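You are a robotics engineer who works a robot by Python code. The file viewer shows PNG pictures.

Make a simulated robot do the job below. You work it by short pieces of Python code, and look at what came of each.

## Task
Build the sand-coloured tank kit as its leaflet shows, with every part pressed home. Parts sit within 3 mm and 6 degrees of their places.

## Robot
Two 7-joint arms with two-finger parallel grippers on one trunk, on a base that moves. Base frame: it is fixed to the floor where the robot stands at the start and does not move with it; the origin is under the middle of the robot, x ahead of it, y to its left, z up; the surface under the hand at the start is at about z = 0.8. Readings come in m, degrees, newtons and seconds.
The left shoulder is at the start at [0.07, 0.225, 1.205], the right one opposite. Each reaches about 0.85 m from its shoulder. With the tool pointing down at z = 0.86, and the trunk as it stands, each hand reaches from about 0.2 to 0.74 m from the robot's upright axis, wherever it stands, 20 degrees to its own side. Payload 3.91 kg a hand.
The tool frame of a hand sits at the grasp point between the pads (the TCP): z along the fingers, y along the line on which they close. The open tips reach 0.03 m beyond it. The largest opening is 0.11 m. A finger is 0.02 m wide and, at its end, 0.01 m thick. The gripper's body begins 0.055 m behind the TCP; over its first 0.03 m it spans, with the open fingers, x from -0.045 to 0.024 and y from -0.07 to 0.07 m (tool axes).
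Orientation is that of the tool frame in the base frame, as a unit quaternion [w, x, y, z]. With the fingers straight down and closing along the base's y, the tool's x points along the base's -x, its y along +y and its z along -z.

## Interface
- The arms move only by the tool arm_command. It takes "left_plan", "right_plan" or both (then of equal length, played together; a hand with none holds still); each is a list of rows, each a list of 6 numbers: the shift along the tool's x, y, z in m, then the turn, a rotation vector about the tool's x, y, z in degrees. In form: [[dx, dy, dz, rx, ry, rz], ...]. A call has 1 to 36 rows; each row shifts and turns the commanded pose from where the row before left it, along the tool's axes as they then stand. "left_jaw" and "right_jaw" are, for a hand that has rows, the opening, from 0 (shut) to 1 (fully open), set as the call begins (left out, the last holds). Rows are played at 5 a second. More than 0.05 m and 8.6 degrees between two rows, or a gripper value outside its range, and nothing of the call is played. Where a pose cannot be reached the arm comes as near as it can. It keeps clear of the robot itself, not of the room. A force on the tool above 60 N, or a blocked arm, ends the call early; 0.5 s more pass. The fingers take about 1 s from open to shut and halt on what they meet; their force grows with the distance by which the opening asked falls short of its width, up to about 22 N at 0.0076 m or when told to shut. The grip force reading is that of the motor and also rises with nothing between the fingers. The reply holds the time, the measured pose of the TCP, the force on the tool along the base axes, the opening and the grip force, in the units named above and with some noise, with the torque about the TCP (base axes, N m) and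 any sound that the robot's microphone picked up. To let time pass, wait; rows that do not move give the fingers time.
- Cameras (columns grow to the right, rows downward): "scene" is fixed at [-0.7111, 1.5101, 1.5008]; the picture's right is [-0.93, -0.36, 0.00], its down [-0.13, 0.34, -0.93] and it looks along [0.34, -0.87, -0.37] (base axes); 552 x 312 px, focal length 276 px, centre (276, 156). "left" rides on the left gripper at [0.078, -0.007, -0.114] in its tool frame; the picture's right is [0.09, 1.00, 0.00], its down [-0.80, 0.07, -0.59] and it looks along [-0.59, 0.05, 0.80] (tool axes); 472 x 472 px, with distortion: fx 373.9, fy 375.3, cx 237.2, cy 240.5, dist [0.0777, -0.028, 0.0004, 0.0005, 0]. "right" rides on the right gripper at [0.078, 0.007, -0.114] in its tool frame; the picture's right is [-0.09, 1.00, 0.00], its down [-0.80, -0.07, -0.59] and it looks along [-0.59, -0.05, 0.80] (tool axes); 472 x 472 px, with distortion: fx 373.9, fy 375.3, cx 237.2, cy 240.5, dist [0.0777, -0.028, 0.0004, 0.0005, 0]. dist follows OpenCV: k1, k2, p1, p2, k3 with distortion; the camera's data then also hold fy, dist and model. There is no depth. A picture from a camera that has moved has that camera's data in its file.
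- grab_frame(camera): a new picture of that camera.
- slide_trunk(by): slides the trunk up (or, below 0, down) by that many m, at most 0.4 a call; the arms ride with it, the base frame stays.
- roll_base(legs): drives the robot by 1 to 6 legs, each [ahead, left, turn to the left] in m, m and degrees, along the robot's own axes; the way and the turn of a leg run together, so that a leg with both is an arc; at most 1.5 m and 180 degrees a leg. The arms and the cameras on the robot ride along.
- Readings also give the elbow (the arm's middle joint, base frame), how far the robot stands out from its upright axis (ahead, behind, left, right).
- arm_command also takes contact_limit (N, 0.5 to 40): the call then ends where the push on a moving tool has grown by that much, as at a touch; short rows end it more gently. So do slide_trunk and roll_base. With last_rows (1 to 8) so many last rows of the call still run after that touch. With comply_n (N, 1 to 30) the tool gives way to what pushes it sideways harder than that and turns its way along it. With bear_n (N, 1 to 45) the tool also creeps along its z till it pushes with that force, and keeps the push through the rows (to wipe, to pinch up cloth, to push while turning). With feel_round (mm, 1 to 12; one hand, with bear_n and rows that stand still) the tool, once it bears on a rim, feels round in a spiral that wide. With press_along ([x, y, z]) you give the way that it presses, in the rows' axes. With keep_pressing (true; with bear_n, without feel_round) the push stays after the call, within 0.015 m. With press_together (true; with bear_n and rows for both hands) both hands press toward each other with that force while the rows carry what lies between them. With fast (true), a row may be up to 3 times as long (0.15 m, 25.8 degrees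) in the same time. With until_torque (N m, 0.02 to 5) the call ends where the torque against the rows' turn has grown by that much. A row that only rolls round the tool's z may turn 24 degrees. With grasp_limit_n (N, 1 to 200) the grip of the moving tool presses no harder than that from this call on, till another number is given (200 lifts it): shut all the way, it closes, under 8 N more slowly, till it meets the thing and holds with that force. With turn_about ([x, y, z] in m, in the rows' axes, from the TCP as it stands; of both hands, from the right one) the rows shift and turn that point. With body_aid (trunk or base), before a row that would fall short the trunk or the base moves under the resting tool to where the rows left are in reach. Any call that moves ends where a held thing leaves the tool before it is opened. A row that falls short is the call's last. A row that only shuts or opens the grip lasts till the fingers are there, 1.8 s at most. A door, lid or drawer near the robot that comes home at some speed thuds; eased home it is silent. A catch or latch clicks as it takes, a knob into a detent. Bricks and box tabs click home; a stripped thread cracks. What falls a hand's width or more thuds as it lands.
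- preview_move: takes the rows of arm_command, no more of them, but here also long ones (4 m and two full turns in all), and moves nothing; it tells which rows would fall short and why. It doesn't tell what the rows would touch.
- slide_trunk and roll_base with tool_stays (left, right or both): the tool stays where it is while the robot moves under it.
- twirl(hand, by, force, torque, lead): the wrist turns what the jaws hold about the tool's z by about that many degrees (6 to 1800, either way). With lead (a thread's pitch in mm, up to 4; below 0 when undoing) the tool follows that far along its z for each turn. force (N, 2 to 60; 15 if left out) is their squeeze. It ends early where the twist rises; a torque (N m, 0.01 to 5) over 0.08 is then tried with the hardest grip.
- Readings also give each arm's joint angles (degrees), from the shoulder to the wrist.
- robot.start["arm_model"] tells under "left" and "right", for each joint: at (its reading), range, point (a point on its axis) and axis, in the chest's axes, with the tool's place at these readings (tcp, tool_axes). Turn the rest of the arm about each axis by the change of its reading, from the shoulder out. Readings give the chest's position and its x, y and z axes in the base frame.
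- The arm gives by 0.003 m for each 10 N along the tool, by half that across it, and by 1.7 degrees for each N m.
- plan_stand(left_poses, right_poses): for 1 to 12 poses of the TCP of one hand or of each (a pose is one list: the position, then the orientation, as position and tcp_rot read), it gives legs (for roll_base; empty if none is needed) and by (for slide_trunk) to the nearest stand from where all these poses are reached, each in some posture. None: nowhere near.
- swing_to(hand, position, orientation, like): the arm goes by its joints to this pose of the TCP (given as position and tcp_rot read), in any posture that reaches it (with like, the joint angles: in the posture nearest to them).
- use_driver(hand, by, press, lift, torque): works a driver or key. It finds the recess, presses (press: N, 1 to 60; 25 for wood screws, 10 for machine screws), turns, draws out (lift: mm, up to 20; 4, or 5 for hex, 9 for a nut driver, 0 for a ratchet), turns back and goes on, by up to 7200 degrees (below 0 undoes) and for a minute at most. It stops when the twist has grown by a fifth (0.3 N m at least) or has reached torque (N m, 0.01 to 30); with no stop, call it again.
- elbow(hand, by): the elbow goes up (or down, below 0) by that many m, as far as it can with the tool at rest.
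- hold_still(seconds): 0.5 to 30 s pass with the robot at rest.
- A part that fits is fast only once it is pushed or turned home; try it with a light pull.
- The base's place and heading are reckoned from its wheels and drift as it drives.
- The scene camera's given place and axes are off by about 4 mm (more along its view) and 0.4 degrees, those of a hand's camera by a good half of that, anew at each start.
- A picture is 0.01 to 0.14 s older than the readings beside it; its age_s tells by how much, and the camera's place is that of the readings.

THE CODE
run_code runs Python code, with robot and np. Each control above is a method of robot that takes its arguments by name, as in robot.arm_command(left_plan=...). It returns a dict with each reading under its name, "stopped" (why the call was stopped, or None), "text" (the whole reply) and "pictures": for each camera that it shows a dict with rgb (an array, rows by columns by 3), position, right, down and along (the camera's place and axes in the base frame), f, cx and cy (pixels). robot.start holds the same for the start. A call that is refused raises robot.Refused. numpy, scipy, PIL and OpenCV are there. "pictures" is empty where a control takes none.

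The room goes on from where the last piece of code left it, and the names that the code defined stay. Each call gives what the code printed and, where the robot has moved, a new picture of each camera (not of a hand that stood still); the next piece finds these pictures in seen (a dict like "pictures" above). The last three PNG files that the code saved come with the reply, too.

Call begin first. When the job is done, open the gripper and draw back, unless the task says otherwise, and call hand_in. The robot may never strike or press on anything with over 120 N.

Request:
begin()

```text
The code runs in /workdir/runs/start0.
time_s: 0.0
left_position: [0.3354, 0.3882, 1.1658]
left_tcp_rot: [0.0, -0.001, 1.0, -0.001]
left_force: [0.5, 0.1, 0.2]
left_moment: [-0.01, 0.02, 0.02]
left_grip_width: 0.11
left_grip_force: 0.0
left_joint angles: [14.2, 134.3, 4.6, 119.3, -83.9, 47.4, 118.1]
left_elbow: [0.0386, 0.4373, 1.4136]
right_position: [0.4364, 0.08, 1.1456]
right_tcp_rot: [0.0, 0.0, 1.0, -0.001]
right_force: [0.2, 0.5, -1.2]
right_moment: [-0.01, -0.01, 0.01]
right_grip_width: 0.1099
right_grip_force: 0.1
right_joint angles: [147.8, -6.7, -122.3, 87.0, -50.9, 59.0, -171.9]
right_elbow: [0.2346, -0.1734, 1.4497]
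trunk travel left (down, up): [-0.7, 0.24]
robot x, y, heading: [0.0006, 0.0019, -0.0]
stands out: [0.481, 0.265, 0.521, 0.284]
chest position: [0.0039, 0.001, 1.205]
chest axes: [[1.0, 0.0, -0.0029], [0.0, 1.0, -0.0021], [0.0029, 0.0021, 1.0]]
at 0 s; pictures: scene, right, left
```

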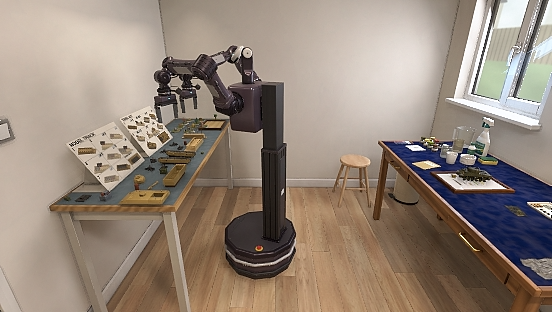

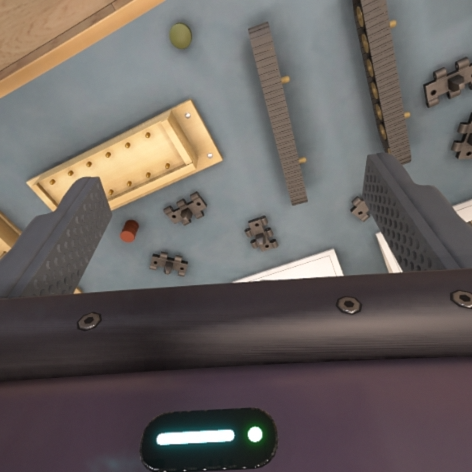

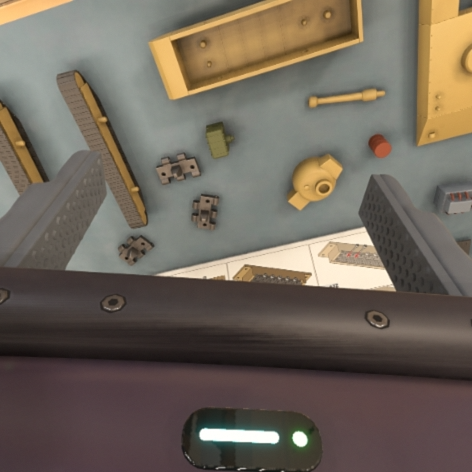

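```python
import numpy as np, cv2, os
from PIL import Image
s=robot.start
for k,v in s.items():
    if k!='pictures': print(k, v)
for c,p in s['pictures'].items():
    print(c,{k:v for k,v in p.items() if k!='rgb'})
im=Image.fromarray(s['pictures']['scene']['rgb']).crop((30,60,260,230)).resize((1380,1020),Image.LANCZOS); im.save('a.png')
print(os.getcwd(), os.listdir('.'))
```

```text
stopped None
text time_s: 0.0
left_position: [0.3354, 0.3882, 1.1658]
left_tcp_rot: [0.0, -0.001, 1.0, -0.001]
left_force: [0.5, 0.1, 0.2]
left_moment: [-0.01, 0.02, 0.02]
left_grip_width: 0.11
left_grip_force: 0.0
left_joint angles: [14.2, 134.3, 4.6, 119.3, -83.9, 47.4, 118.1]
left_elbow: [0.0386, 0.4373, 1.4136]
right_position: [0.4364, 0.08, 1.1456]
right_tcp_rot: [0.0, 0.0, 1.0, -0.001]
right_force: [0.2, 0.5, -1.2]
right_moment: [-0.01, -0.01, 0.01]
right_grip_width: 0.1099
right_grip_force: 0.1
right_joint angles: [147.8, -6.7, -122.3, 87.0, -50.9, 59.0, -171.9]
right_elbow: [0.2346, -0.1734, 1.4497]
trunk travel left (down, up): [-0.7, 0.24]
robot x, y, heading: [0.0006, 0.0019, -0.0]
stands out: [0.481, 0.265, 0.521, 0.284]
chest position: [0.0039, 0.001, 1.205]
chest axes: [[1.0, 0.0, -0.0029], [0.0, 1.0, -0.0021], [0.0029, 0.0021, 1.0]]
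time_s 0.0
left_position [0.3354, 0.3882, 1.1658]
left_tcp_rot [0.0, -0.001, 1.0, -0.001]
left_force [0.5, 0.1, 0.2]
left_moment [-0.01, 0.02, 0.02]
left_grip_width 0.11
left_grip_force 0.0
left_joint angles [14.2, 134.3, 4.6, 119.3, -83.9, 47.4, 118.1]
left_elbow [0.0386, 0.4373, 1.4136]
right_position [0.4364, 0.08, 1.1456]
right_tcp_rot [0.0, 0.0, 1.0, -0.001]
right_force [0.2, 0.5, -1.2]
right_moment [-0.01, -0.01, 0.01]
right_grip_width 0.1099
right_grip_force 0.1
right_joint angles [147.8, -6.7, -122.3, 87.0, -50.9, 59.0, -171.9]
right_elbow [0.2346, -0.1734, 1.4497]
trunk travel left (down, up) [-0.7, 0.24]
robot x, y, heading [0.0006, 0.0019, -0.0]
stands out [0.481, 0.265, 0.521, 0.284]
chest position [0.0039, 0.001, 1.205]
chest axes [[1.0, 0.0, -0.0029], [0.0, 1.0, -0.0021], [0.0029, 0.0021, 1.0]]
arm_model {'left': {'at': [14.16, 134.31, 4.61, 119.3, -83.87, 47.43, 118.15], 'range': [[-66.0, 170.0], [-23.0, 147.0], [-147.0, 147.0], [2.0, 144.0], [-84.0, 84.0], [-115.0, 115.0], [-172.0, 172.0]], 'point': [[0.0665, 0.1525, 0.0007], [0.0665, 0.2225, 0.0008], [0.0509, 0.2868, 0.0619], [0.0337, 0.4356, 0.2104], [0.3006, 0.3338, 0.2057], [0.3269, 0.3827, 0.1552], [0.3272, 0.3828, 0.1002]], 'axis': [[0.0, -1.0, -0.0021], [0.9689, -0.0005, 0.2474], [0.1728, -0.7142, -0.6783], [0.2543, 0.6976, -0.6698], [-0.315, -0.5951, -0.7394], [-0.882, 0.4712, -0.0035], [-0.0051, -0.0021, 1.0]], 'slides': [False, False, False, False, False, False, False], 'tcp': [0.3278, 0.3831, -0.0348], 'tool_axes': [[-1.0, -0.0006, -0.0051], [-0.0006, 1.0, 0.0021], [0.0051, 0.0021, -1.0]]}, 'right': {'at': [147.76, -6.67, -122.31, 86.96, -50.89, 59.02, -171.95], 'range': [[-66.0, 170.0], [-23.0, 147.0], [-147.0, 147.0], [2.0, 144.0], [-84.0, 84.0], [-115.0, 115.0], [-172.0, 172.0]], 'point': [[0.0665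, -0.1575, 0.0001], [0.0665, -0.2275, -0.0001], [0.114, -0.2172, 0.0757], [0.2327, -0.1763, 0.2452], [0.3649, 0.0659, 0.1711], [0.4287, 0.0751, 0.1329], [0.429, 0.0752, 0.0779]], 'axis': [[0.0, -1.0, -0.0021], [0.8474, 0.0011, -0.531], [0.5274, 0.1145, 0.8419], [-0.7492, 0.53, 0.3973], [0.5054, 0.0698, 0.86], [-0.1404, 0.9901, 0.0022], [0.005, 0.0029, -1.0]], 'slides': [False, False, False, False, False, False, False], 'tcp': [0.4296, 0.0756, -0.0571], 'tool_axes': [[-1.0, -0.0002, -0.005], [-0.0003, 1.0, 0.0029], [0.005, 0.0029, -1.0]]}}
scene {'position': array([-0.7111,  1.5101,  1.5008]), 'right': array([-0.9313, -0.3642,  0.    ]), 'down': array([-0.1335,  0.3413, -0.9304]), 'along': array([ 0.3388, -0.8665, -0.3665]), 'f': 276.1, 'cx': 276.0, 'cy': 156.0, 'age_s': 0.074}
right {'position': array([0.3595, 0.0881, 1.2593]), 'right': array([ 0.088 ,  0.9961, -0.0018]), 'down': array([ 0.802 , -0.0697,  0.5933]), 'along': array([ 0.5909, -0.0537, -0.8049]), 'f': 373.9, 'cx': 237.2, 'cy': 240.5, 'fy': 375.3, 'dist': array([ 0.0777, -0.028 ,  0.0004,  0.0005,  0.    ]), 'model': 'radial', 'age_s': 0.026}
left {'position': array([0.2552, 0.3809, 1.2824]), 'right': array([-0.0895,  0.996 , -0.0039]), 'down': array([0.802 , 0.0744, 0.5927]), 'along': array([ 0.5906,  0.05  , -0.8054]), 'f': 373.9, 'cx': 237.2, 'cy': 240.5, 'fy': 375.3, 'dist': array([ 0.0777, -0.028 ,  0.0004,  0.0005,  0.    ]), 'model': 'radial', 'age_s': 0.045}
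/workdir/runs/start0 ['now.json', '.link', '.new', 'a.png', '.mark', '.shown', 'printed.txt', 'pics']
at 0 s; pictures: a.png
```

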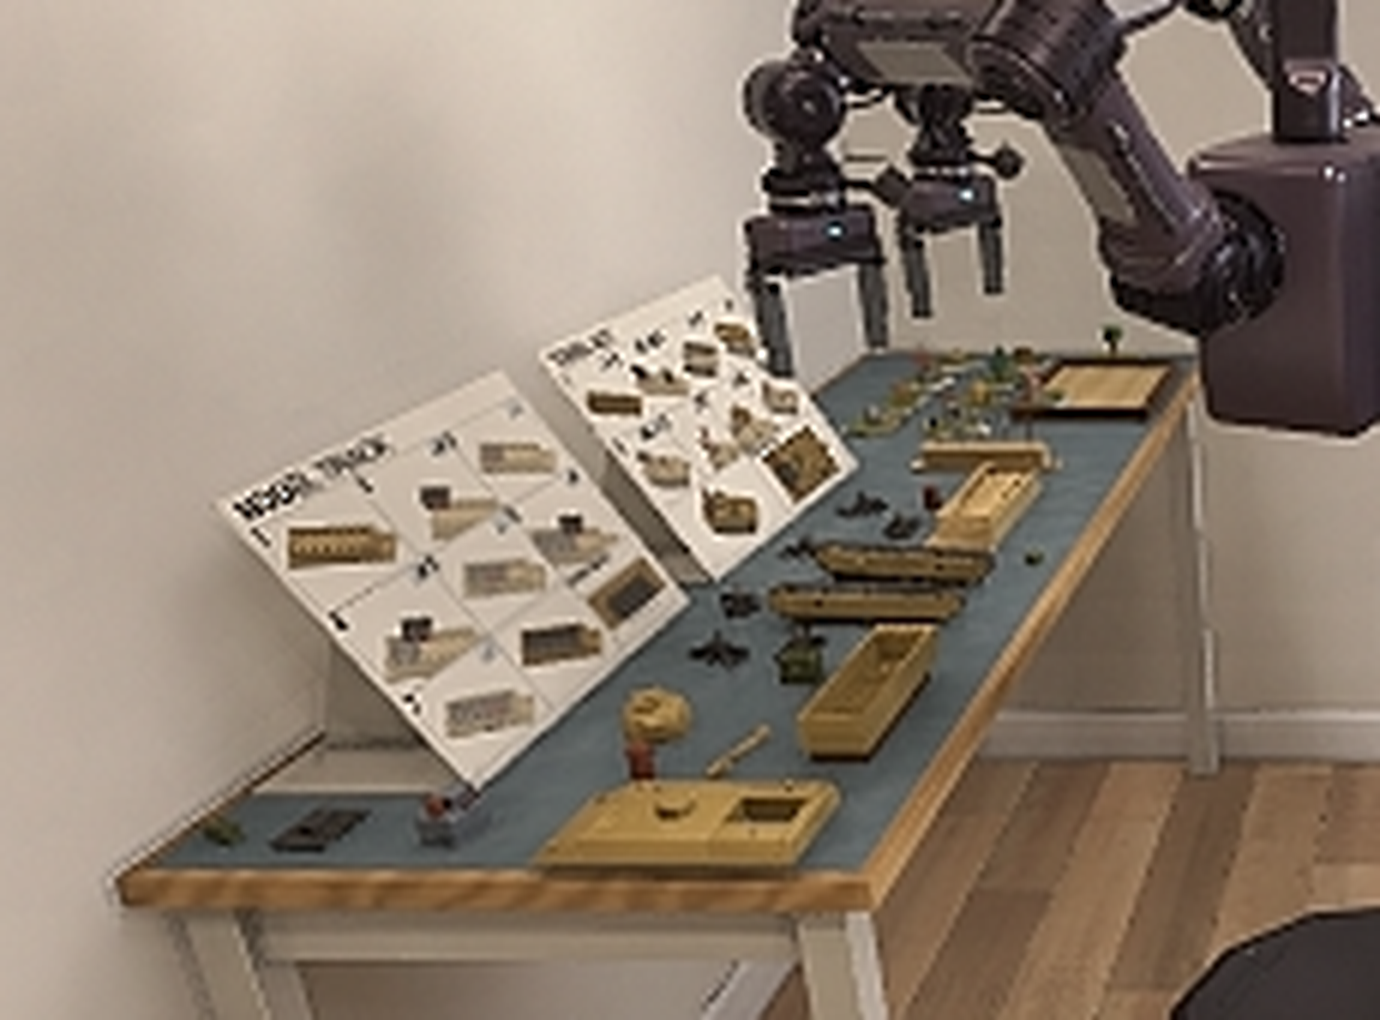

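```python
from scipy.spatial.transform import Rotation as Rot
import pickle, time
from PIL import ImageDraw
def q2R(q): return Rot.from_quat([q[1],q[2],q[3],q[0]]).as_matrix()
def R2q(R):
    x,y,z,w=Rot.from_matrix(R).as_quat(); return [float(w),float(x),float(y),float(z)]
ST={'r':robot.start}
def upd(r):
    ST['r']=r; return r
def pose(h):
    r=ST['r']; return np.array(r[h+'_position'],float), q2R(r[h+'_tcp_rot'])
def camK(p):
    return np.array([[p['f'],0,p['cx']],[0,p.get('fy',p['f']),p['cy']],[0,0,1.]]), np.array(p.get('dist',np.zeros(5)),float)
def camR(p):
    M=np.array([p['right'],p['down'],p['along']],float).T
    U,S,Vt=np.linalg.svd(M); return U@Vt
def proj(p,X):
    X=np.atleast_2d(np.array(X,float)); K,d=camK(p); R=camR(p)
    c=(X-p['position'])@R
    x=c[:,0]/c[:,2]; y=c[:,1]/c[:,2]; r2=x*x+y*y
    k=1+d[0]*r2+d[1]*r2*r2
    xd=x*k+2*d[2]*x*y+d[3]*(r2+2*x*x); yd=y*k+d[2]*(r2+2*y*y)+2*d[3]*x*y
    uv=np.stack([K[0,0]*xd+K[0,2],K[1,1]*yd+K[1,2]],1)
    uv[(c[:,2]<=0)|(r2>1.6)]=-1000
    return uv
def ray(p,u,v):
    K,d=camK(p)
    n=cv2.undistortPoints(np.array([[[u,v]]],float),K,d)[0,0]
    w=camR(p)@np.array([n[0],n[1],1.]); return w/np.linalg.norm(w)
def hit(p,u,v,z):
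    w=ray(p,u,v); return p['position']+w*(z-p['position'][2])/w[2]
def tri(obs):
    A=np.zeros((3,3)); b=np.zeros(3)
    for p,u,v in obs:
        w=ray(p,u,v); M=np.eye(3)-np.outer(w,w); A+=M; b+=M@p['position']
    X=np.linalg.solve(A,b)
    return X,[np.round(proj(p,X)[0]-[u,v],1) for p,u,v in obs]
def ortho(p,z,x0,x1,y0,y1,res):
    # up = +x, left = +y
    xs=np.arange(x1,x0,-res); ys=np.arange(y1,y0,-res)
    XX,YY=np.meshgrid(xs,ys,indexing='ij')
    uv=proj(p,np.stack([XX.ravel(),YY.ravel(),np.full(XX.size,z)],1)).astype(np.float32)
    return cv2.remap(p['rgb'],uv[:,0].reshape(XX.shape),uv[:,1].reshape(XX.shape),cv2.INTER_CUBIC)
def grid(img,x0,x1,y0,y1,res,step):
    im=Image.fromarray(img); d=ImageDraw.Draw(im,'RGBA')
    for x in np.arange(np.ceil(x0/step)*step,x1,step):
        v=(x1-x)/res; d.line([(0,v),(im.width,v)],fill=(255,255,0,70)); d.text((2,v),'%.3f'%x,fill=(255,255,0))
    for y in np.arange(np.ceil(y0/step)*step,y1,step):
        u=(y1-y)/res; d.line([(u,0),(u,im.height)],fill=(255,255,0,70)); d.text((u+2,2),'%.3f'%y,fill=(255,255,0))
    return im
P=robot.start['pictures']
a=(0.1,1.0,-0.4,0.9,0.001)
def masked(p):
    q=dict(p); r=p['rgb'].copy(); r[272:]=0; q['rgb']=r; return q
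o1=ortho(masked(P['left']),0.8,*a); o2=ortho(masked(P['right']),0.8,*a)
o=o1.copy(); o[:,680:]=o2[:,680:]
grid(o,*a,0.1).save('a.png')
grid(ortho(P['scene'],0.8,-0.1,1.4,-1.0,1.1,0.0015),-0.1,1.4,-1.0,1.1,0.0015,0.1).save('b.png')
```

```text
at 0 s; pictures: a.png, b.png
```

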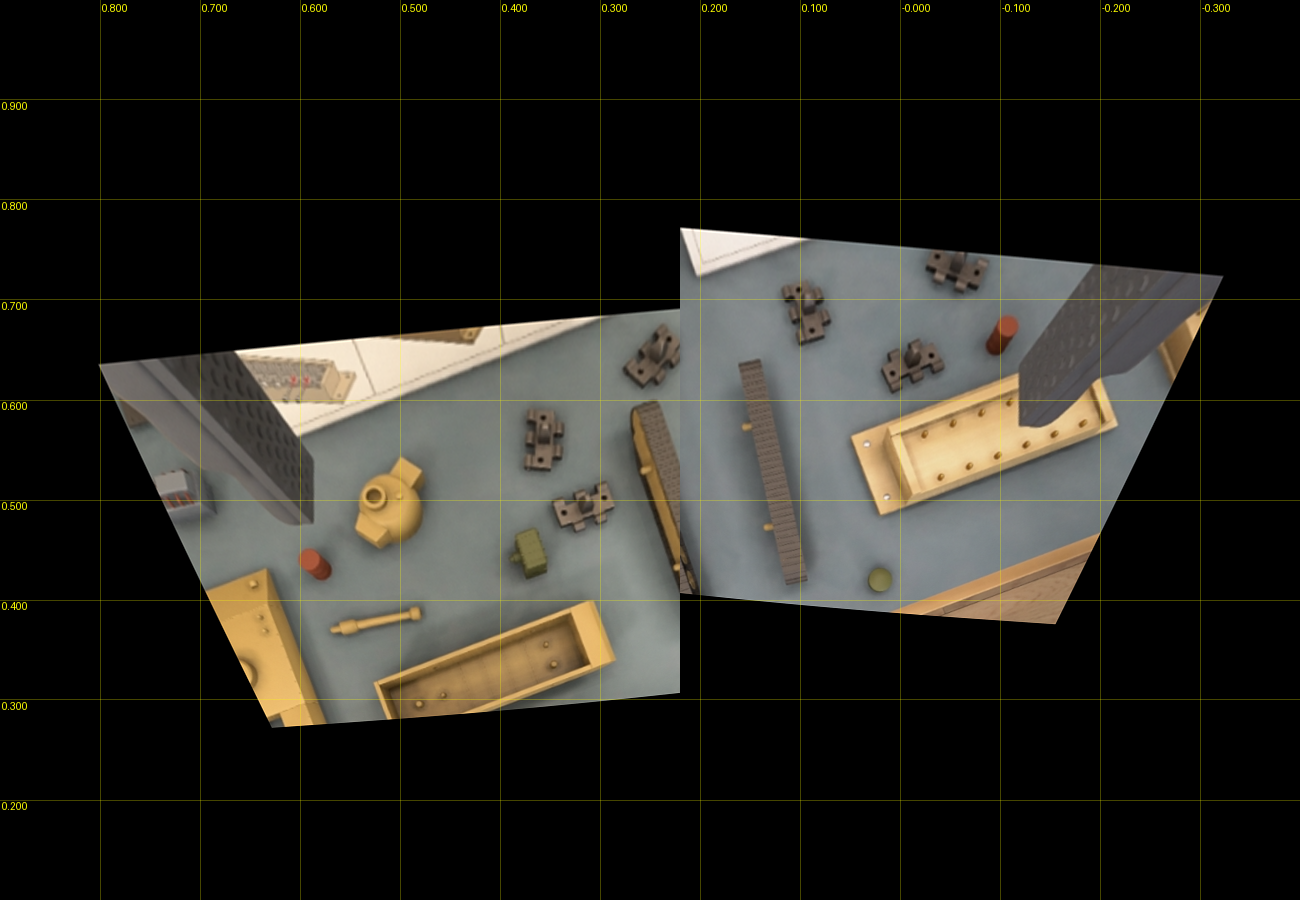

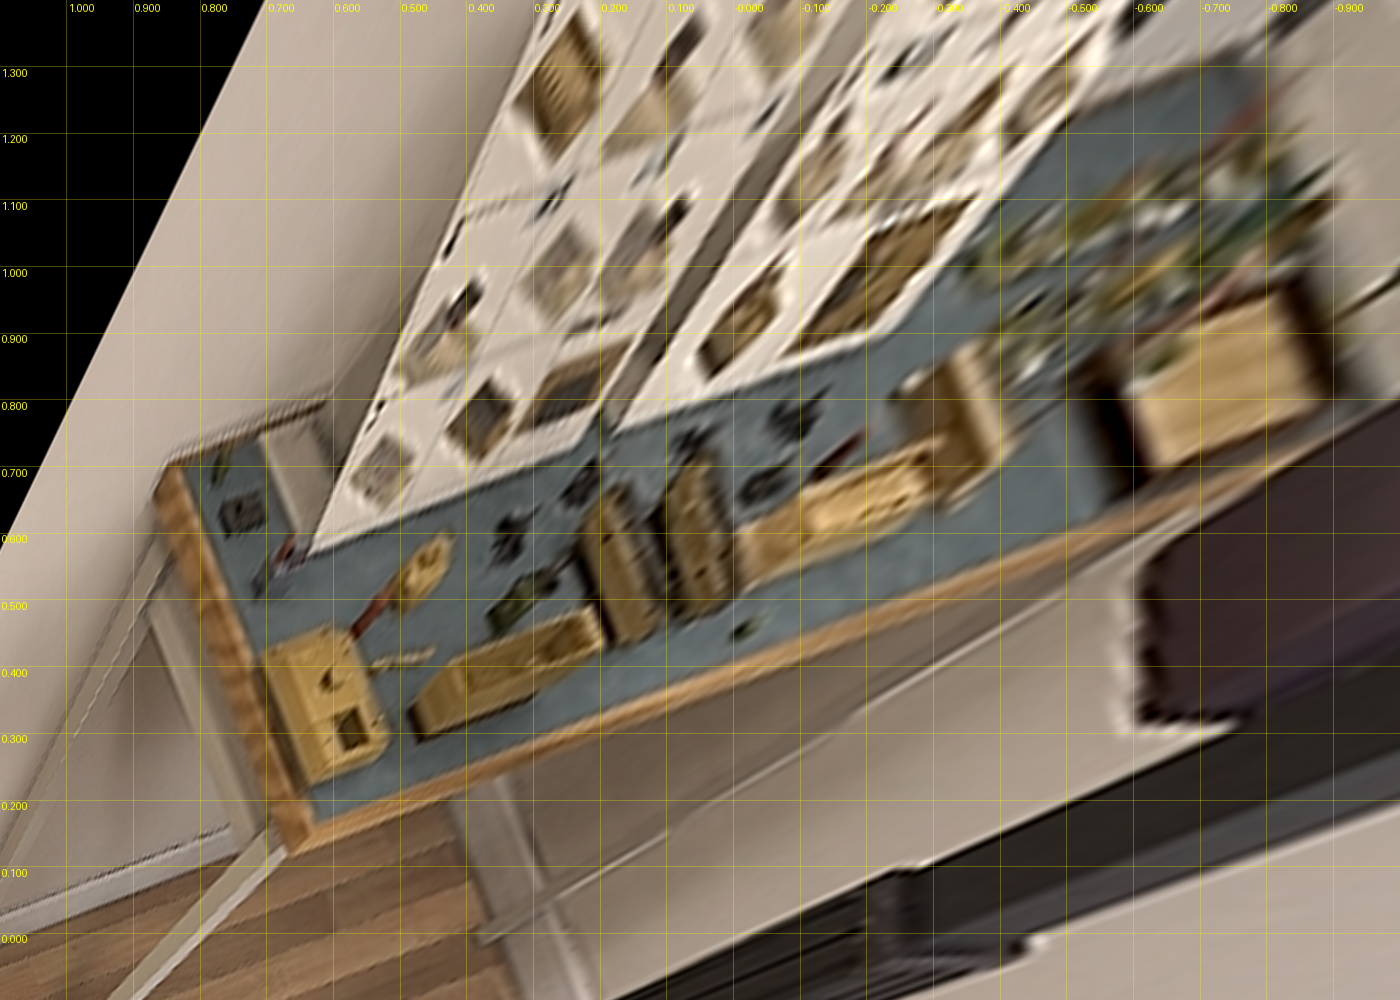

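```python
def Rz(a): return Rot.from_euler('z',a,degrees=True).as_matrix()
def Ry(a): return Rot.from_euler('y',a,degrees=True).as_matrix()
def Rx(a): return Rot.from_euler('x',a,degrees=True).as_matrix()
DOWN=np.array([[-1,0,0],[0,1,0],[0,0,-1.]])
def rows_to(p0,R0,p1,R1,step=0.03,astep=7.0,nmin=1):
    p0=np.array(p0,float); p1=np.array(p1,float)
    rv=Rot.from_matrix(R0.T@R1).as_rotvec()
    n=int(max(nmin,np.ceil(np.linalg.norm(p1-p0)/step),np.ceil(np.degrees(np.linalg.norm(rv))/astep)))
    rows=[]; R=R0.copy(); dR=Rot.from_rotvec(rv/n).as_matrix()
    for i in range(n):
        d=R.T@((p1-p0)/n); rows.append([float(x) for x in d]+[float(x) for x in np.degrees(rv/n)]); R=R@dR
    return rows
def brief(r,h):
    print(h,'t',r['time_s'],'p',r[h+'_position'],'F',r[h+'_force'],'M',r[h+'_moment'],'w',r[h+'_grip_width'],'gf',r[h+'_grip_force'],'stop',r['stopped'])
def extra(r):
    import re
    for l in r['text'].split('\n'):
        if not re.match(r'(time_s|left_|right_|trunk travel|robot x|stands out|chest )',l): print('   >',l)
def cmd(h,rows,jaw=None,quiet=False,**kw):
    a={h+'_plan':rows}
    if jaw is not None: a[h+'_jaw']=jaw
    r=upd(robot.arm_command(**a,**kw))
    if not quiet: brief(r,h); extra(r)
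    return r
def move(h,p,R=None,jaw=None,step=0.03,astep=7.0,quiet=False,**kw):
    p0,R0=pose(h)
    if R is None: R=R0
    rows=rows_to(p0,R0,p,R,step,astep)
    while rows:
        r=cmd(h,rows[:36],jaw,quiet,**kw); rows=rows[36:]
        if r['stopped']: break
    return r
def prev(h,p,R):
    p0,R0=pose(h)
    rows=rows_to(p0,R0,p,R,0.05,8.5)
    r=robot.preview_move(**{h+'_plan':rows[:36]})
    print(r['text'])
    return r
def snap(c):
    r=robot.grab_frame(camera=c); return r['pictures'][c]
def show(p,name,s=2,rot=True,crop=None):
    im=Image.fromarray(p['rgb'])
    if crop: im=im.crop(crop)
    im=im.resize((int(im.width*s),int(im.height*s)),Image.LANCZOS)
    if rot: im=im.rotate(180)
    im.save(name)
r=upd(robot.roll_base(legs=[[0,0,21]])); print(r['text'])
```

```text
time_s: 1.7
left_position: [0.1703, 0.4817, 1.1667]
left_tcp_rot: [-0.001, -0.186, 0.983, -0.001]
left_force: [-0.2, 0.0, 0.5]
left_moment: [0.01, -0.03, -0.05]
left_grip_width: 0.11
left_grip_force: 0.1
left_joint angles: [14.0, 134.3, 4.7, 119.2, -83.8, 47.5, 118.2]
left_elbow: [-0.1235, 0.4207, 1.4129]
right_position: [0.3783, 0.2335, 1.1444]
right_tcp_rot: [-0.001, -0.186, 0.982, -0.001]
right_force: [0.3, -0.5, 0.1]
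right_moment: [-0.02, 0.03, 0.0]
right_grip_width: 0.1099
right_grip_force: 0.0
right_joint angles: [147.7, -6.7, -122.4, 86.9, -50.9, 59.1, -172.0]
right_elbow: [0.2838, -0.0758, 1.4506]
trunk travel left (down, up): [-0.7, 0.24]
robot x, y, heading: [0.0041, 0.0002, 21.4]
stands out: [0.483, 0.265, 0.52, 0.284]
chest position: [0.0025, 0.0029, 1.2044]
chest axes: [[0.931, 0.3649, -0.0033], [-0.3649, 0.931, -0.0015], [0.0025, 0.0026, 1.0]]
at 2 s; pictures: scene, right, left
```

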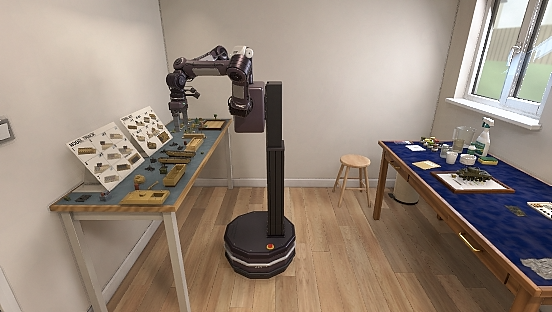

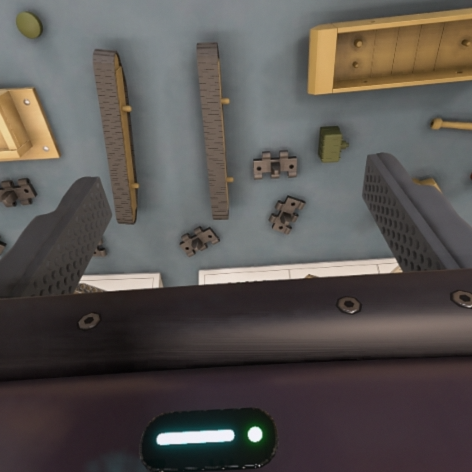

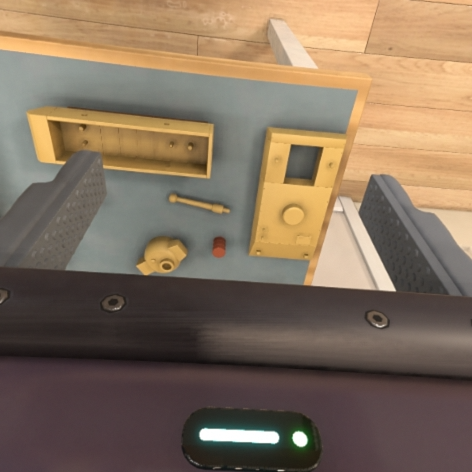

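```python
TH=21.0; T=Rz(TH)   # bench frame -> base frame
def pose(h):
    r=ST['r']; return T.T@np.array(r[h+'_position'],float), T.T@q2R(r[h+'_tcp_rot'])
def conv(p):
    q=dict(p)
    for k in ('position','right','down','along'): q[k]=T.T@np.array(p[k],float)
    return q
PICS=[]
def snap(c):
    r=robot.grab_frame(camera=c); p=conv(r['pictures'][c]); p['cam']=c
    if c!='scene': p['tp'],p['tR']=pose(c)
    PICS.append(p); p['id']=len(PICS)-1
    return p
def brief(r,h):
    p=T.T@np.array(r[h+'_position']); F=T.T@np.array(r[h+'_force']); M=T.T@np.array(r[h+'_moment'])
    R=T.T@q2R(r[h+'_tcp_rot']); e=Rot.from_matrix(R@DOWN.T).as_euler('xyz',degrees=True)
    print(h,'t',r['time_s'],'p',np.round(p,4),'e',np.round(e,1),'F',np.round(F,1),'M',np.round(M,2),'w',r[h+'_grip_width'],'gf',r[h+'_grip_force'],'stop',r['stopped'])
CAMP={'left':np.array([0.078,-0.007,-0.114]),'right':np.array([0.078,0.007,-0.114])}
def lookpose(h,target,dist,pitch,yaw=0,off=20):
    # pitch: tool z tilted forward from straight down; target seen 'off' deg from tool z
    R=Rz(yaw)@Ry(-pitch)@DOWN
    d=R@np.array([-np.sin(np.radians(off)),0,np.cos(np.radians(off))])
    cam=np.array(target)-d*dist
    return cam-R@CAMP[h],R
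def swing(h,p,R,like=None):
    kw={} if like is None else {'like':like}
    r=upd(robot.swing_to(hand=h,position=[float(x) for x in T@np.array(p)],orientation=R2q(T@R),**kw)); brief(r,h); extra(r); print(r[h+'_joint angles']); return r
p,R=lookpose('right',(0.86,-0.28,0.95),0.55,25); print(p)
prev('right',p,R)
pl,Rl=lookpose('left',(0.86,0.16,0.95),0.55,25); print(pl)
prev('left',pl,Rl)
```

```text
[ 0.58996176 -0.287       1.26855387]
right hand would fall short: row 4, 5, 6, 7, 8, 9 (row 4: joint 3, 7 at its end (1 is at the shoulder); short by 0.037 m and 2.0 degrees; another posture of the arm reaches the last pose; with body_aid the robot looks for a place from which the rows are in reach)
[0.58996176 0.167      1.26855387]
left hand would fall short: row 7, 8 (row 7: joint 2, 5 at its end (1 is at the shoulder); short by 0.024 m and 1.0 degrees; another posture of the arm reaches the last pose; with body_aid the robot looks for a place from which the rows are in reach)
at 2 s; pictures: scene
```

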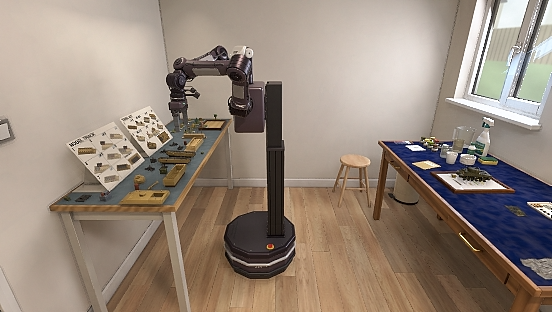

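```python
from scipy.optimize import least_squares
AM=robot.start['arm_model']
def fk(h,q,pts=False):
    m=AM[h]; R=np.eye(3); t=np.zeros(3); P=[]
    for i in range(7):
        a=np.array(m['axis'][i]); a=a/np.linalg.norm(a); p=np.array(m['point'][i])
        P.append(R@p+t)
        Ri=Rot.from_rotvec(a*np.radians(q[i]-m['at'][i])).as_matrix()
        t=t+R@(p-Ri@p); R=R@Ri
    tcp=R@np.array(m['tcp'])+t; Rt=R@np.array(m['tool_axes']).T
    return (tcp,Rt,np.array(P)) if pts else (tcp,Rt)
def chest():
    r=ST['r']; return T.T@np.array(r['chest position']), T.T@np.array(r['chest axes']).T
def joints(h): return np.array(ST['r'][h+'_joint angles'])
def iks(h,p,R,n=25,ch=None,seed=0):
    cp,cR=ch or chest(); pc=cR.T@(np.array(p)-cp); Rc=cR.T@R
    rg=np.array(AM[h]['range']); mid=rg.mean(1); half=(rg[:,1]-rg[:,0])/2
    rng=np.random.default_rng(seed); out=[]
    def f(q):
        t,Rt=fk(h,q); U,S,V=np.linalg.svd(Rt.T@Rc)
        return np.r_[(t-pc)*100,Rot.from_matrix(U@V).as_rotvec()*30,((q-mid)/half)**3*0.15]
    for k in range(n):
        q0=np.clip(joints(h),rg[:,0]+1,rg[:,1]-1) if k==0 else mid+half*rng.uniform(-.7,.7,7)
        s=least_squares(f,q0,bounds=(rg[:,0],rg[:,1]),max_nfev=60,x_scale=30)
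        if np.linalg.norm(s.fun[:6])<0.15 and not any(np.abs(s.x-o[1]).max()<20 for o in out):
            out.append((np.min(half-np.abs(s.x-mid)),s.x,cR@fk(h,s.x,True)[2][3]+cp))
    out.sort(key=lambda o:-o[0]); return out
for h in ('left','right'):
    cp,cR=chest(); t,Rt=fk(h,joints(h)); print(cR@t+cp,pose(h)[0])
t0=time.time()
for h,pp,RR in (('right',p,R),('left',pl,Rl),('right',(0.5,-0.1,0.9),DOWN),('left',(0.5,0.2,0.9),DOWN)):
    print(h,pp)
    for o in iks(h,pp,RR,10): print(round(o[0]),np.round(o[1]),np.round(o[2],2))
print(time.time()-t0)
```

```text
[0.32893644 0.38676652 1.16790294] [0.33161459 0.38867563 1.1667    ]
[0.43250789 0.07997448 1.14537389] [0.43685239 0.08242043 1.1444    ]
right [ 0.58996176 -0.287       1.26855387]
7 [ 150.   34. -131.   77.  -77.   32.  126.] [ 0.21 -0.38  1.42]
0 [-29. 147.  46.  78. -75.  34. 128.] [ 0.21 -0.38  1.43]
left [0.58996176 0.167      1.26855387]
10 [ 147.   21. -126.   77.  -74.   34.  141.] [0.23 0.32 1.44]
right (0.5, -0.1, 0.9)
14 [ 103.   23. -116.   91.  -69.   11.  158.] [ 0.35 -0.33  1.26]
left (0.5, 0.2, 0.9)
14 [ 105.   37. -118.   95.  -70.   10.  146.] [0.31 0.39 1.26]
5.536787033081055
at 2 s; pictures: none, as the robot has not moved
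```

```python
swing('right',p,R,like=[150,34,-131,77,-77,32,126])
swing('left',pl,Rl,like=[147,21,-126,77,-74,34,141])
a=snap('right'); b=snap('left')
show(a,'a.png',2.5,crop=(0,0,472,300)); show(b,'b.png',2.5,crop=(0,0,472,300))
```

```text
right t 8.8 p [ 0.5898 -0.2878  1.2693] e [ -0.2 -24.8   0.4] F [-0.4 -0.7  0.8] M [ 0.02 -0.03  0.  ] w 0.1099 gf 0.2 stop None
[150.1, 34.7, -130.9, 77.5, -78.0, 31.5, 125.9]
left t 14.5 p [0.5895 0.1669 1.268 ] e [ -0.  -25.   -0.1] F [0.3 0.2 0.2] M [-0.02  0.02  0.01] w 0.11 gf 0.1 stop None
[148.1, 21.4, -125.8, 78.7, -73.9, 34.2, 142.1]
at 14 s; pictures: scene, right, left, a.png, b.png
```

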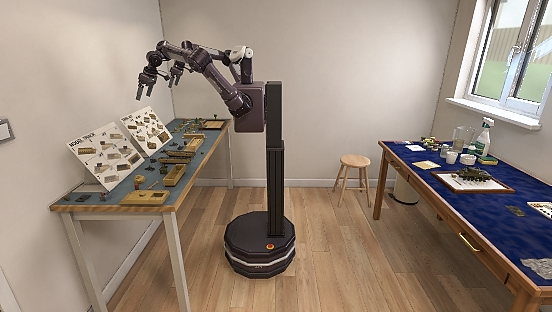

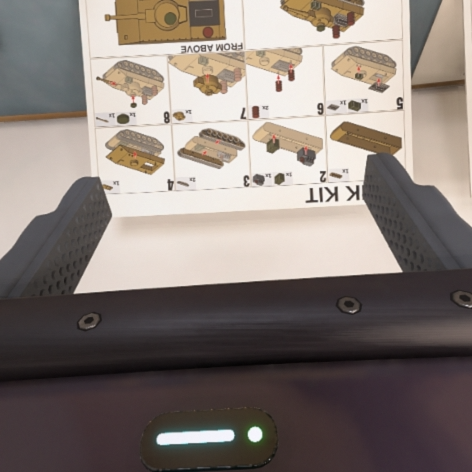

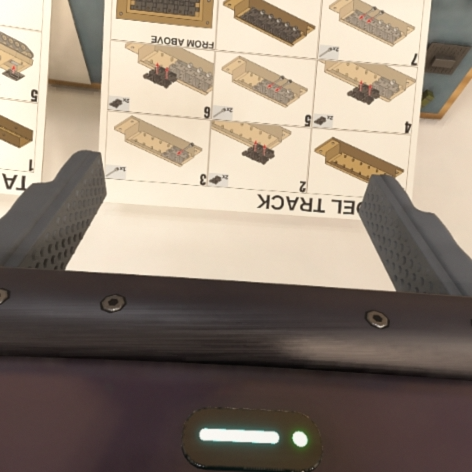

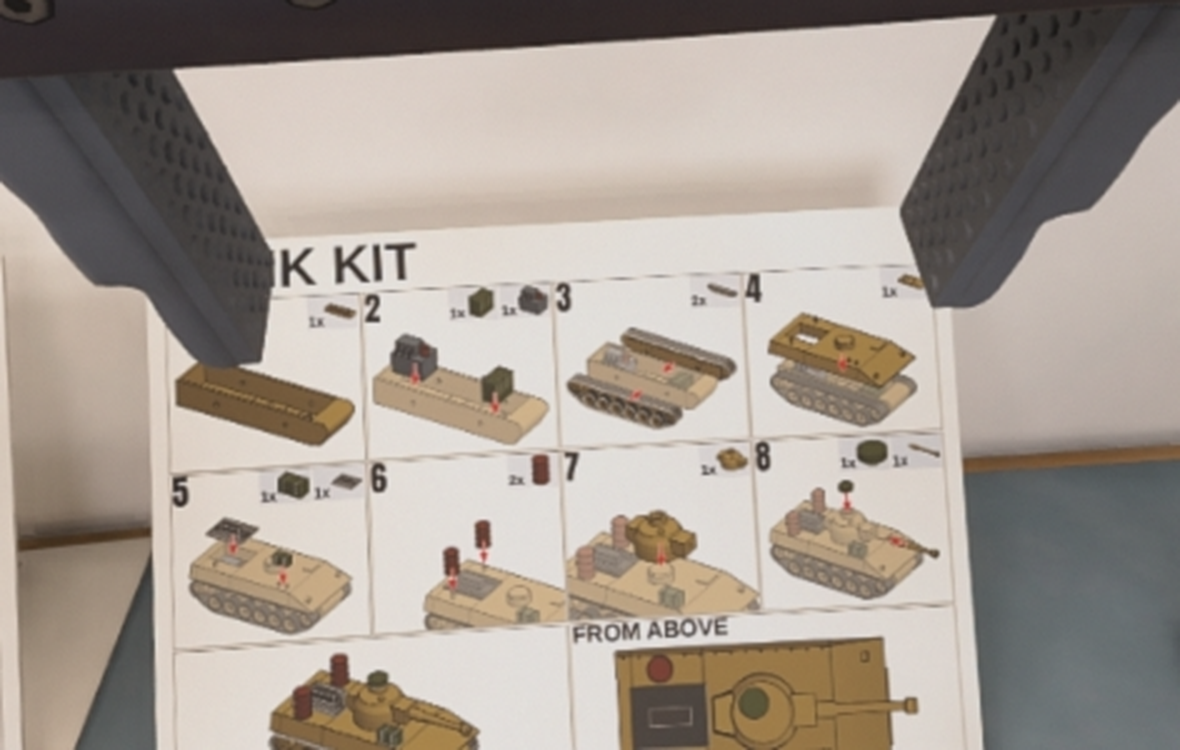

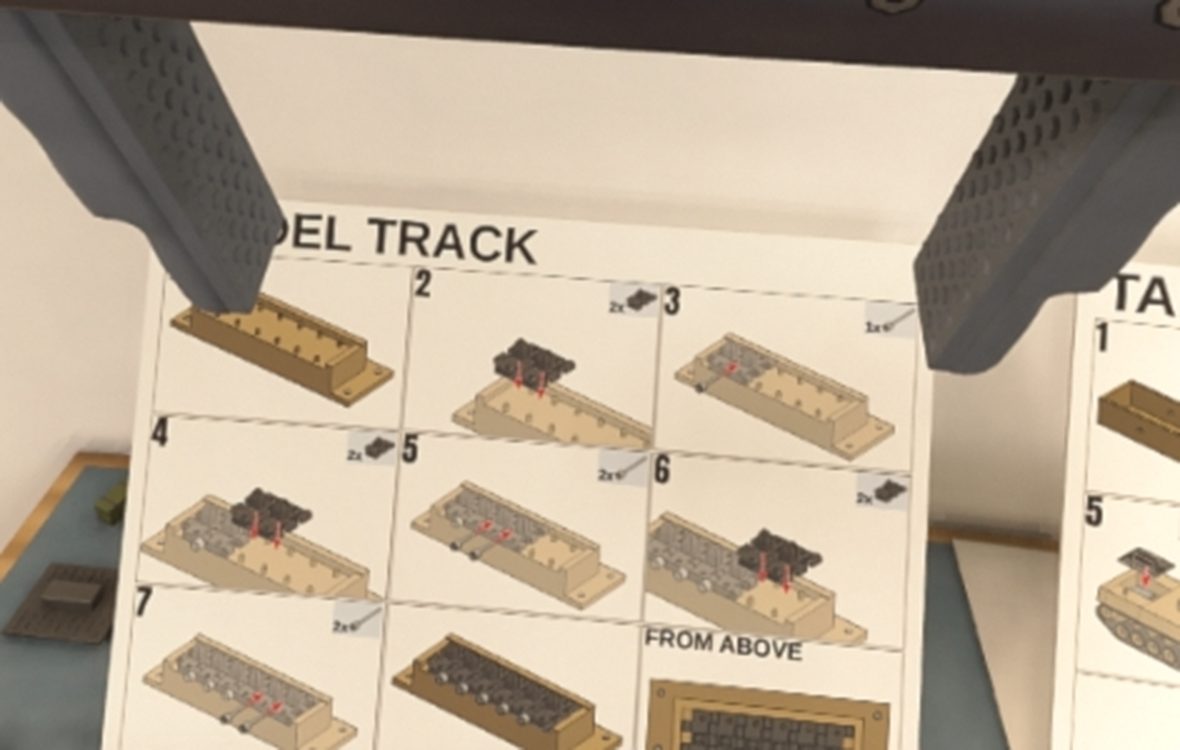

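```python
sc=snap('scene')
print(tri([(b,40.8,195),(sc,120,118.8)]))
print(tri([(a,472-915/2.5,300-207/2.5),(sc,30+720/6,60+276/6)]))
print(hit(sc,30+712/6,60+580/6,0.8),hit(sc,30+858/6,60+465/6,0.8))
print(tri([(b,472-160/2.5,300-190/2.5),(sc,30+212/6,60+497/6)]))
```

```text
(array([ 0.8894561 , -0.06853993,  1.07075698]), [array([0.3, 2. ]), array([0.3, 0.3])])
(array([ 0.8704352 , -0.47131654,  1.07414233]), [array([0.3, 1.1]), array([0.1, 0.1])])
[ 0.76474738 -0.09637468  0.8       ] [ 0.750516   -0.53021621  0.8       ]
(array([0.89457357, 0.41410136, 1.07043446]), [array([0.1, 2.9]), array([0.7, 0.6])])
at 14 s; pictures: none, as the robot has not moved
```

```python
L0=np.array([0.742,-0.07,0.8]); Lup=np.array([0.143,0,0.272]); Lup/=np.linalg.norm(Lup); Lr=np.array([0,-1.,0])
def rect(p,o,ex,ey,w,h,res):
    # o: top-left; ex right, ey down
    U,V=np.meshgrid(np.arange(0,w,res),np.arange(0,h,res))
    X=o+U[...,None]*ex+V[...,None]*ey
    uv=proj(p,X.reshape(-1,3)).astype(np.float32)
    return cv2.remap(p['rgb'],uv[:,0].reshape(U.shape),uv[:,1].reshape(U.shape),cv2.INTER_CUBIC)
LP=[]
for (s_,t_) in ((0.11,0.2),(0.31,0.2)):
    tg=L0+Lr*s_+Lup*t_
    p,R=lookpose('right',tg,0.29,40,off=19); print(p)
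    r=move('right',p,R)
    LP.append(snap('right'))
    Image.fromarray(rect(LP[-1],tg-Lr*0.125+Lup*0.10,Lr,-Lup,0.25,0.2,0.0002)).save('l%d.png'%len(LP))
```

```text
[ 0.71951954 -0.187       1.08919539]
right t 16.8 p [ 0.7201 -0.182   1.0912] e [  0.2 -40.   -0.6] F [0.  0.1 0.9] M [ 0.02 -0.02  0.  ] w 0.1099 gf 0.1 stop None
   > right joints allow a turn about the tool's z of: [40.0, -330.0]
[ 0.71951954 -0.387       1.08919539]
right t 18.7 p [ 0.7215 -0.3916  1.0865] e [  0.2 -40.3  -0.2] F [-0.5 -0.5  0.2] M [-0.03 -0.02  0.04] w 0.1099 gf 0.0 stop None
   > right joints allow a turn about the tool's z of: [70.0, -300.0]
at 19 s; pictures: scene, right, l1.png, l2.png
```

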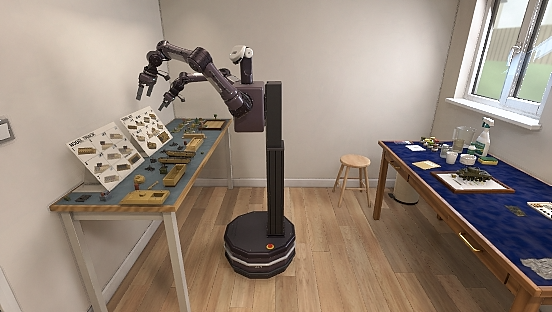

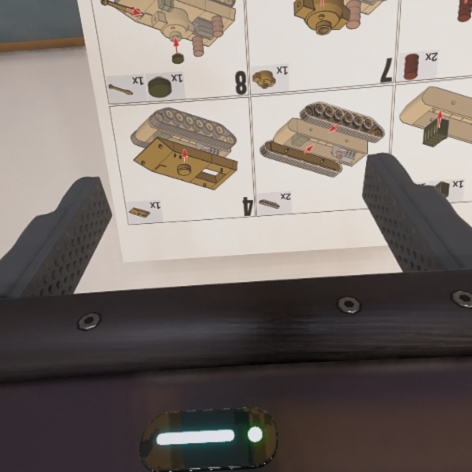

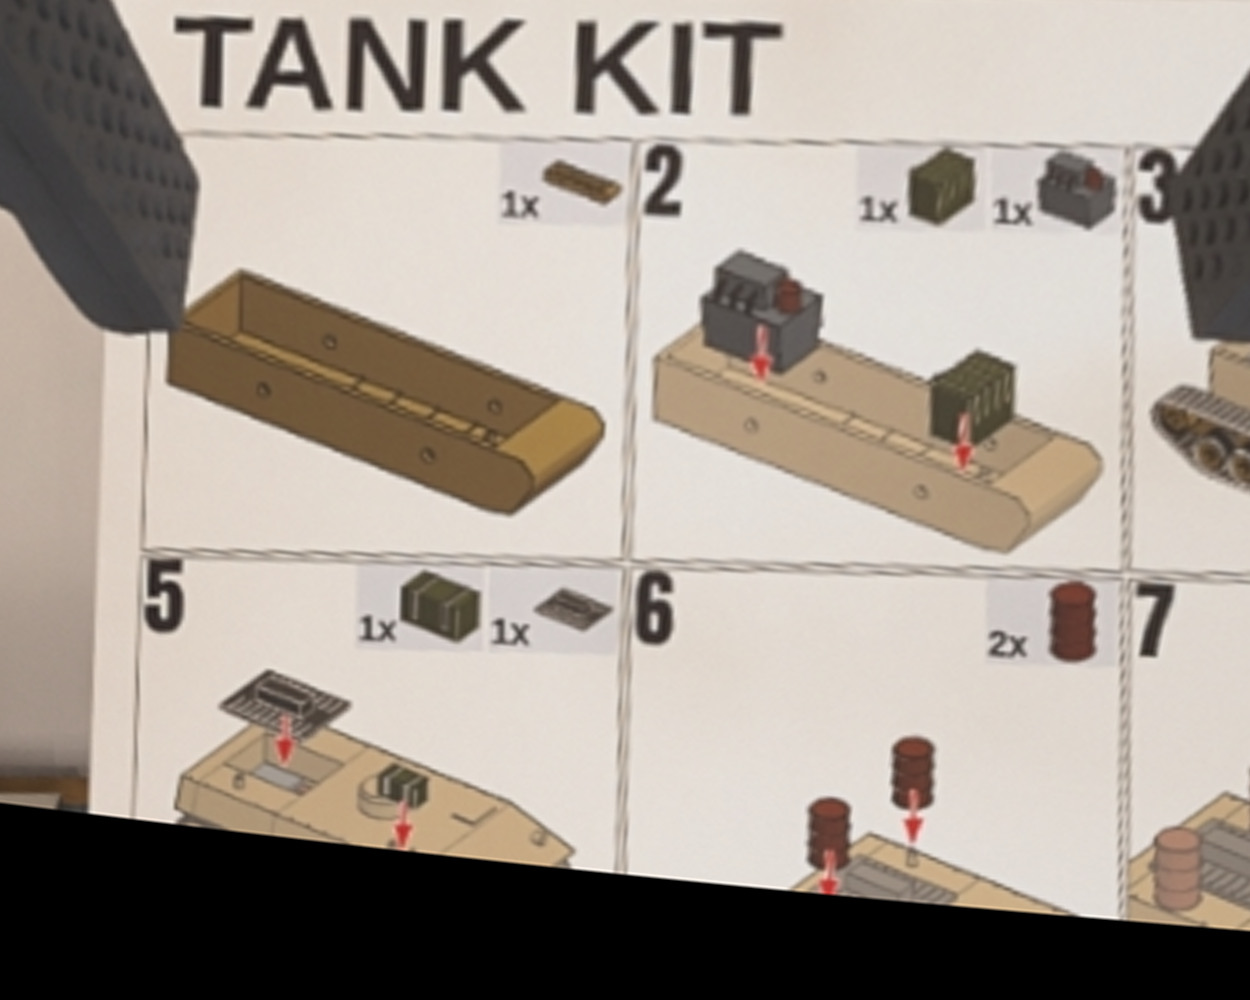

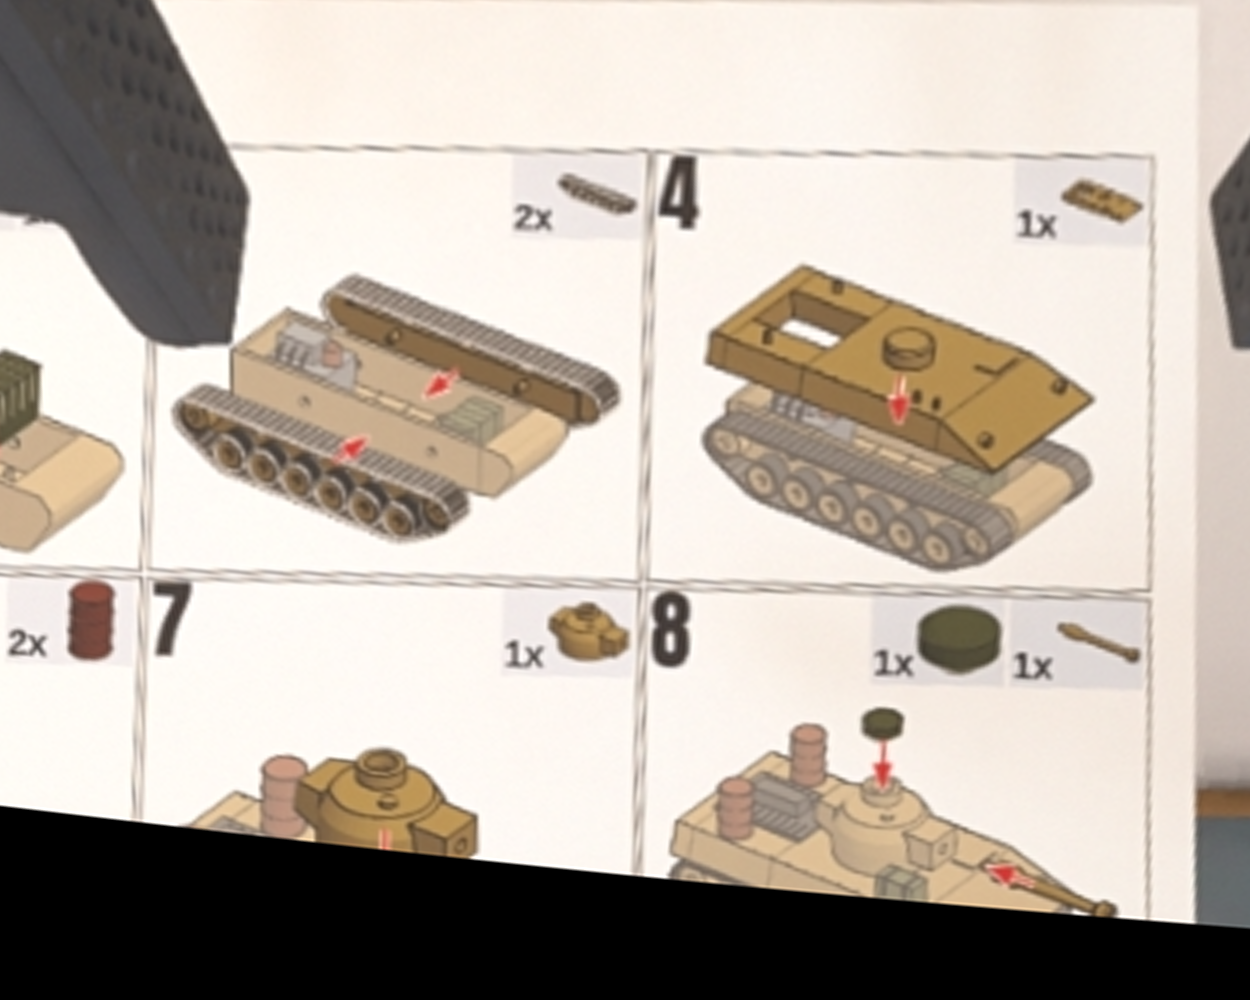

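```python
for (s_,t_,nm) in ((0.31,0.10,'a'),(0.11,0.10,'b')):
    tg=L0+Lr*s_+Lup*t_
    p,R=lookpose('right',tg,0.29,36,off=21); print(p)
    r=move('right',p,R)
    r=upd(robot.hold_still(seconds=0.5)); brief(r,'right')
    LP.append(snap('right'))
    Image.fromarray(rect(LP[-1],tg-Lr*0.125+Lup*0.10,Lr,-Lup,0.25,0.2,0.0002)).save(nm+'.png')
```

```text
[ 0.67543078 -0.387       1.00007762]
right t 20.5 p [ 0.6748 -0.3874  1.0018] e [ -0.5 -36.2   0.5] F [0.8 0.9 0.1] M [-0.02  0.01 -0.01] w 0.1099 gf 0.1 stop None
   > right joints allow a turn about the tool's z of: [60.0, -300.0]
right t 21.0 p [ 0.6748 -0.3871  1.0019] e [ -0.5 -36.2   0.5] F [0.4 0.4 0.2] M [-0.03 -0.05 -0.02] w 0.1099 gf 0.0 stop None
[ 0.67543078 -0.187       1.00007762]
right t 23.0 p [ 0.6764 -0.1863  0.9998] e [  0.3 -35.9  -0.1] F [-0.1  0.9 -0.5] M [-0.    0.02 -0.02] w 0.1099 gf 0.1 stop None
   > right joints allow a turn about the tool's z of: [40.0, -330.0]
right t 23.5 p [ 0.6765 -0.1863  0.9999] e [  0.3 -35.9  -0.1] F [-0.5  0.3 -0.1] M [-0.02  0.02 -0.01] w 0.1099 gf 0.0 stop None
at 23 s; pictures: scene, right, a.png, b.png
```

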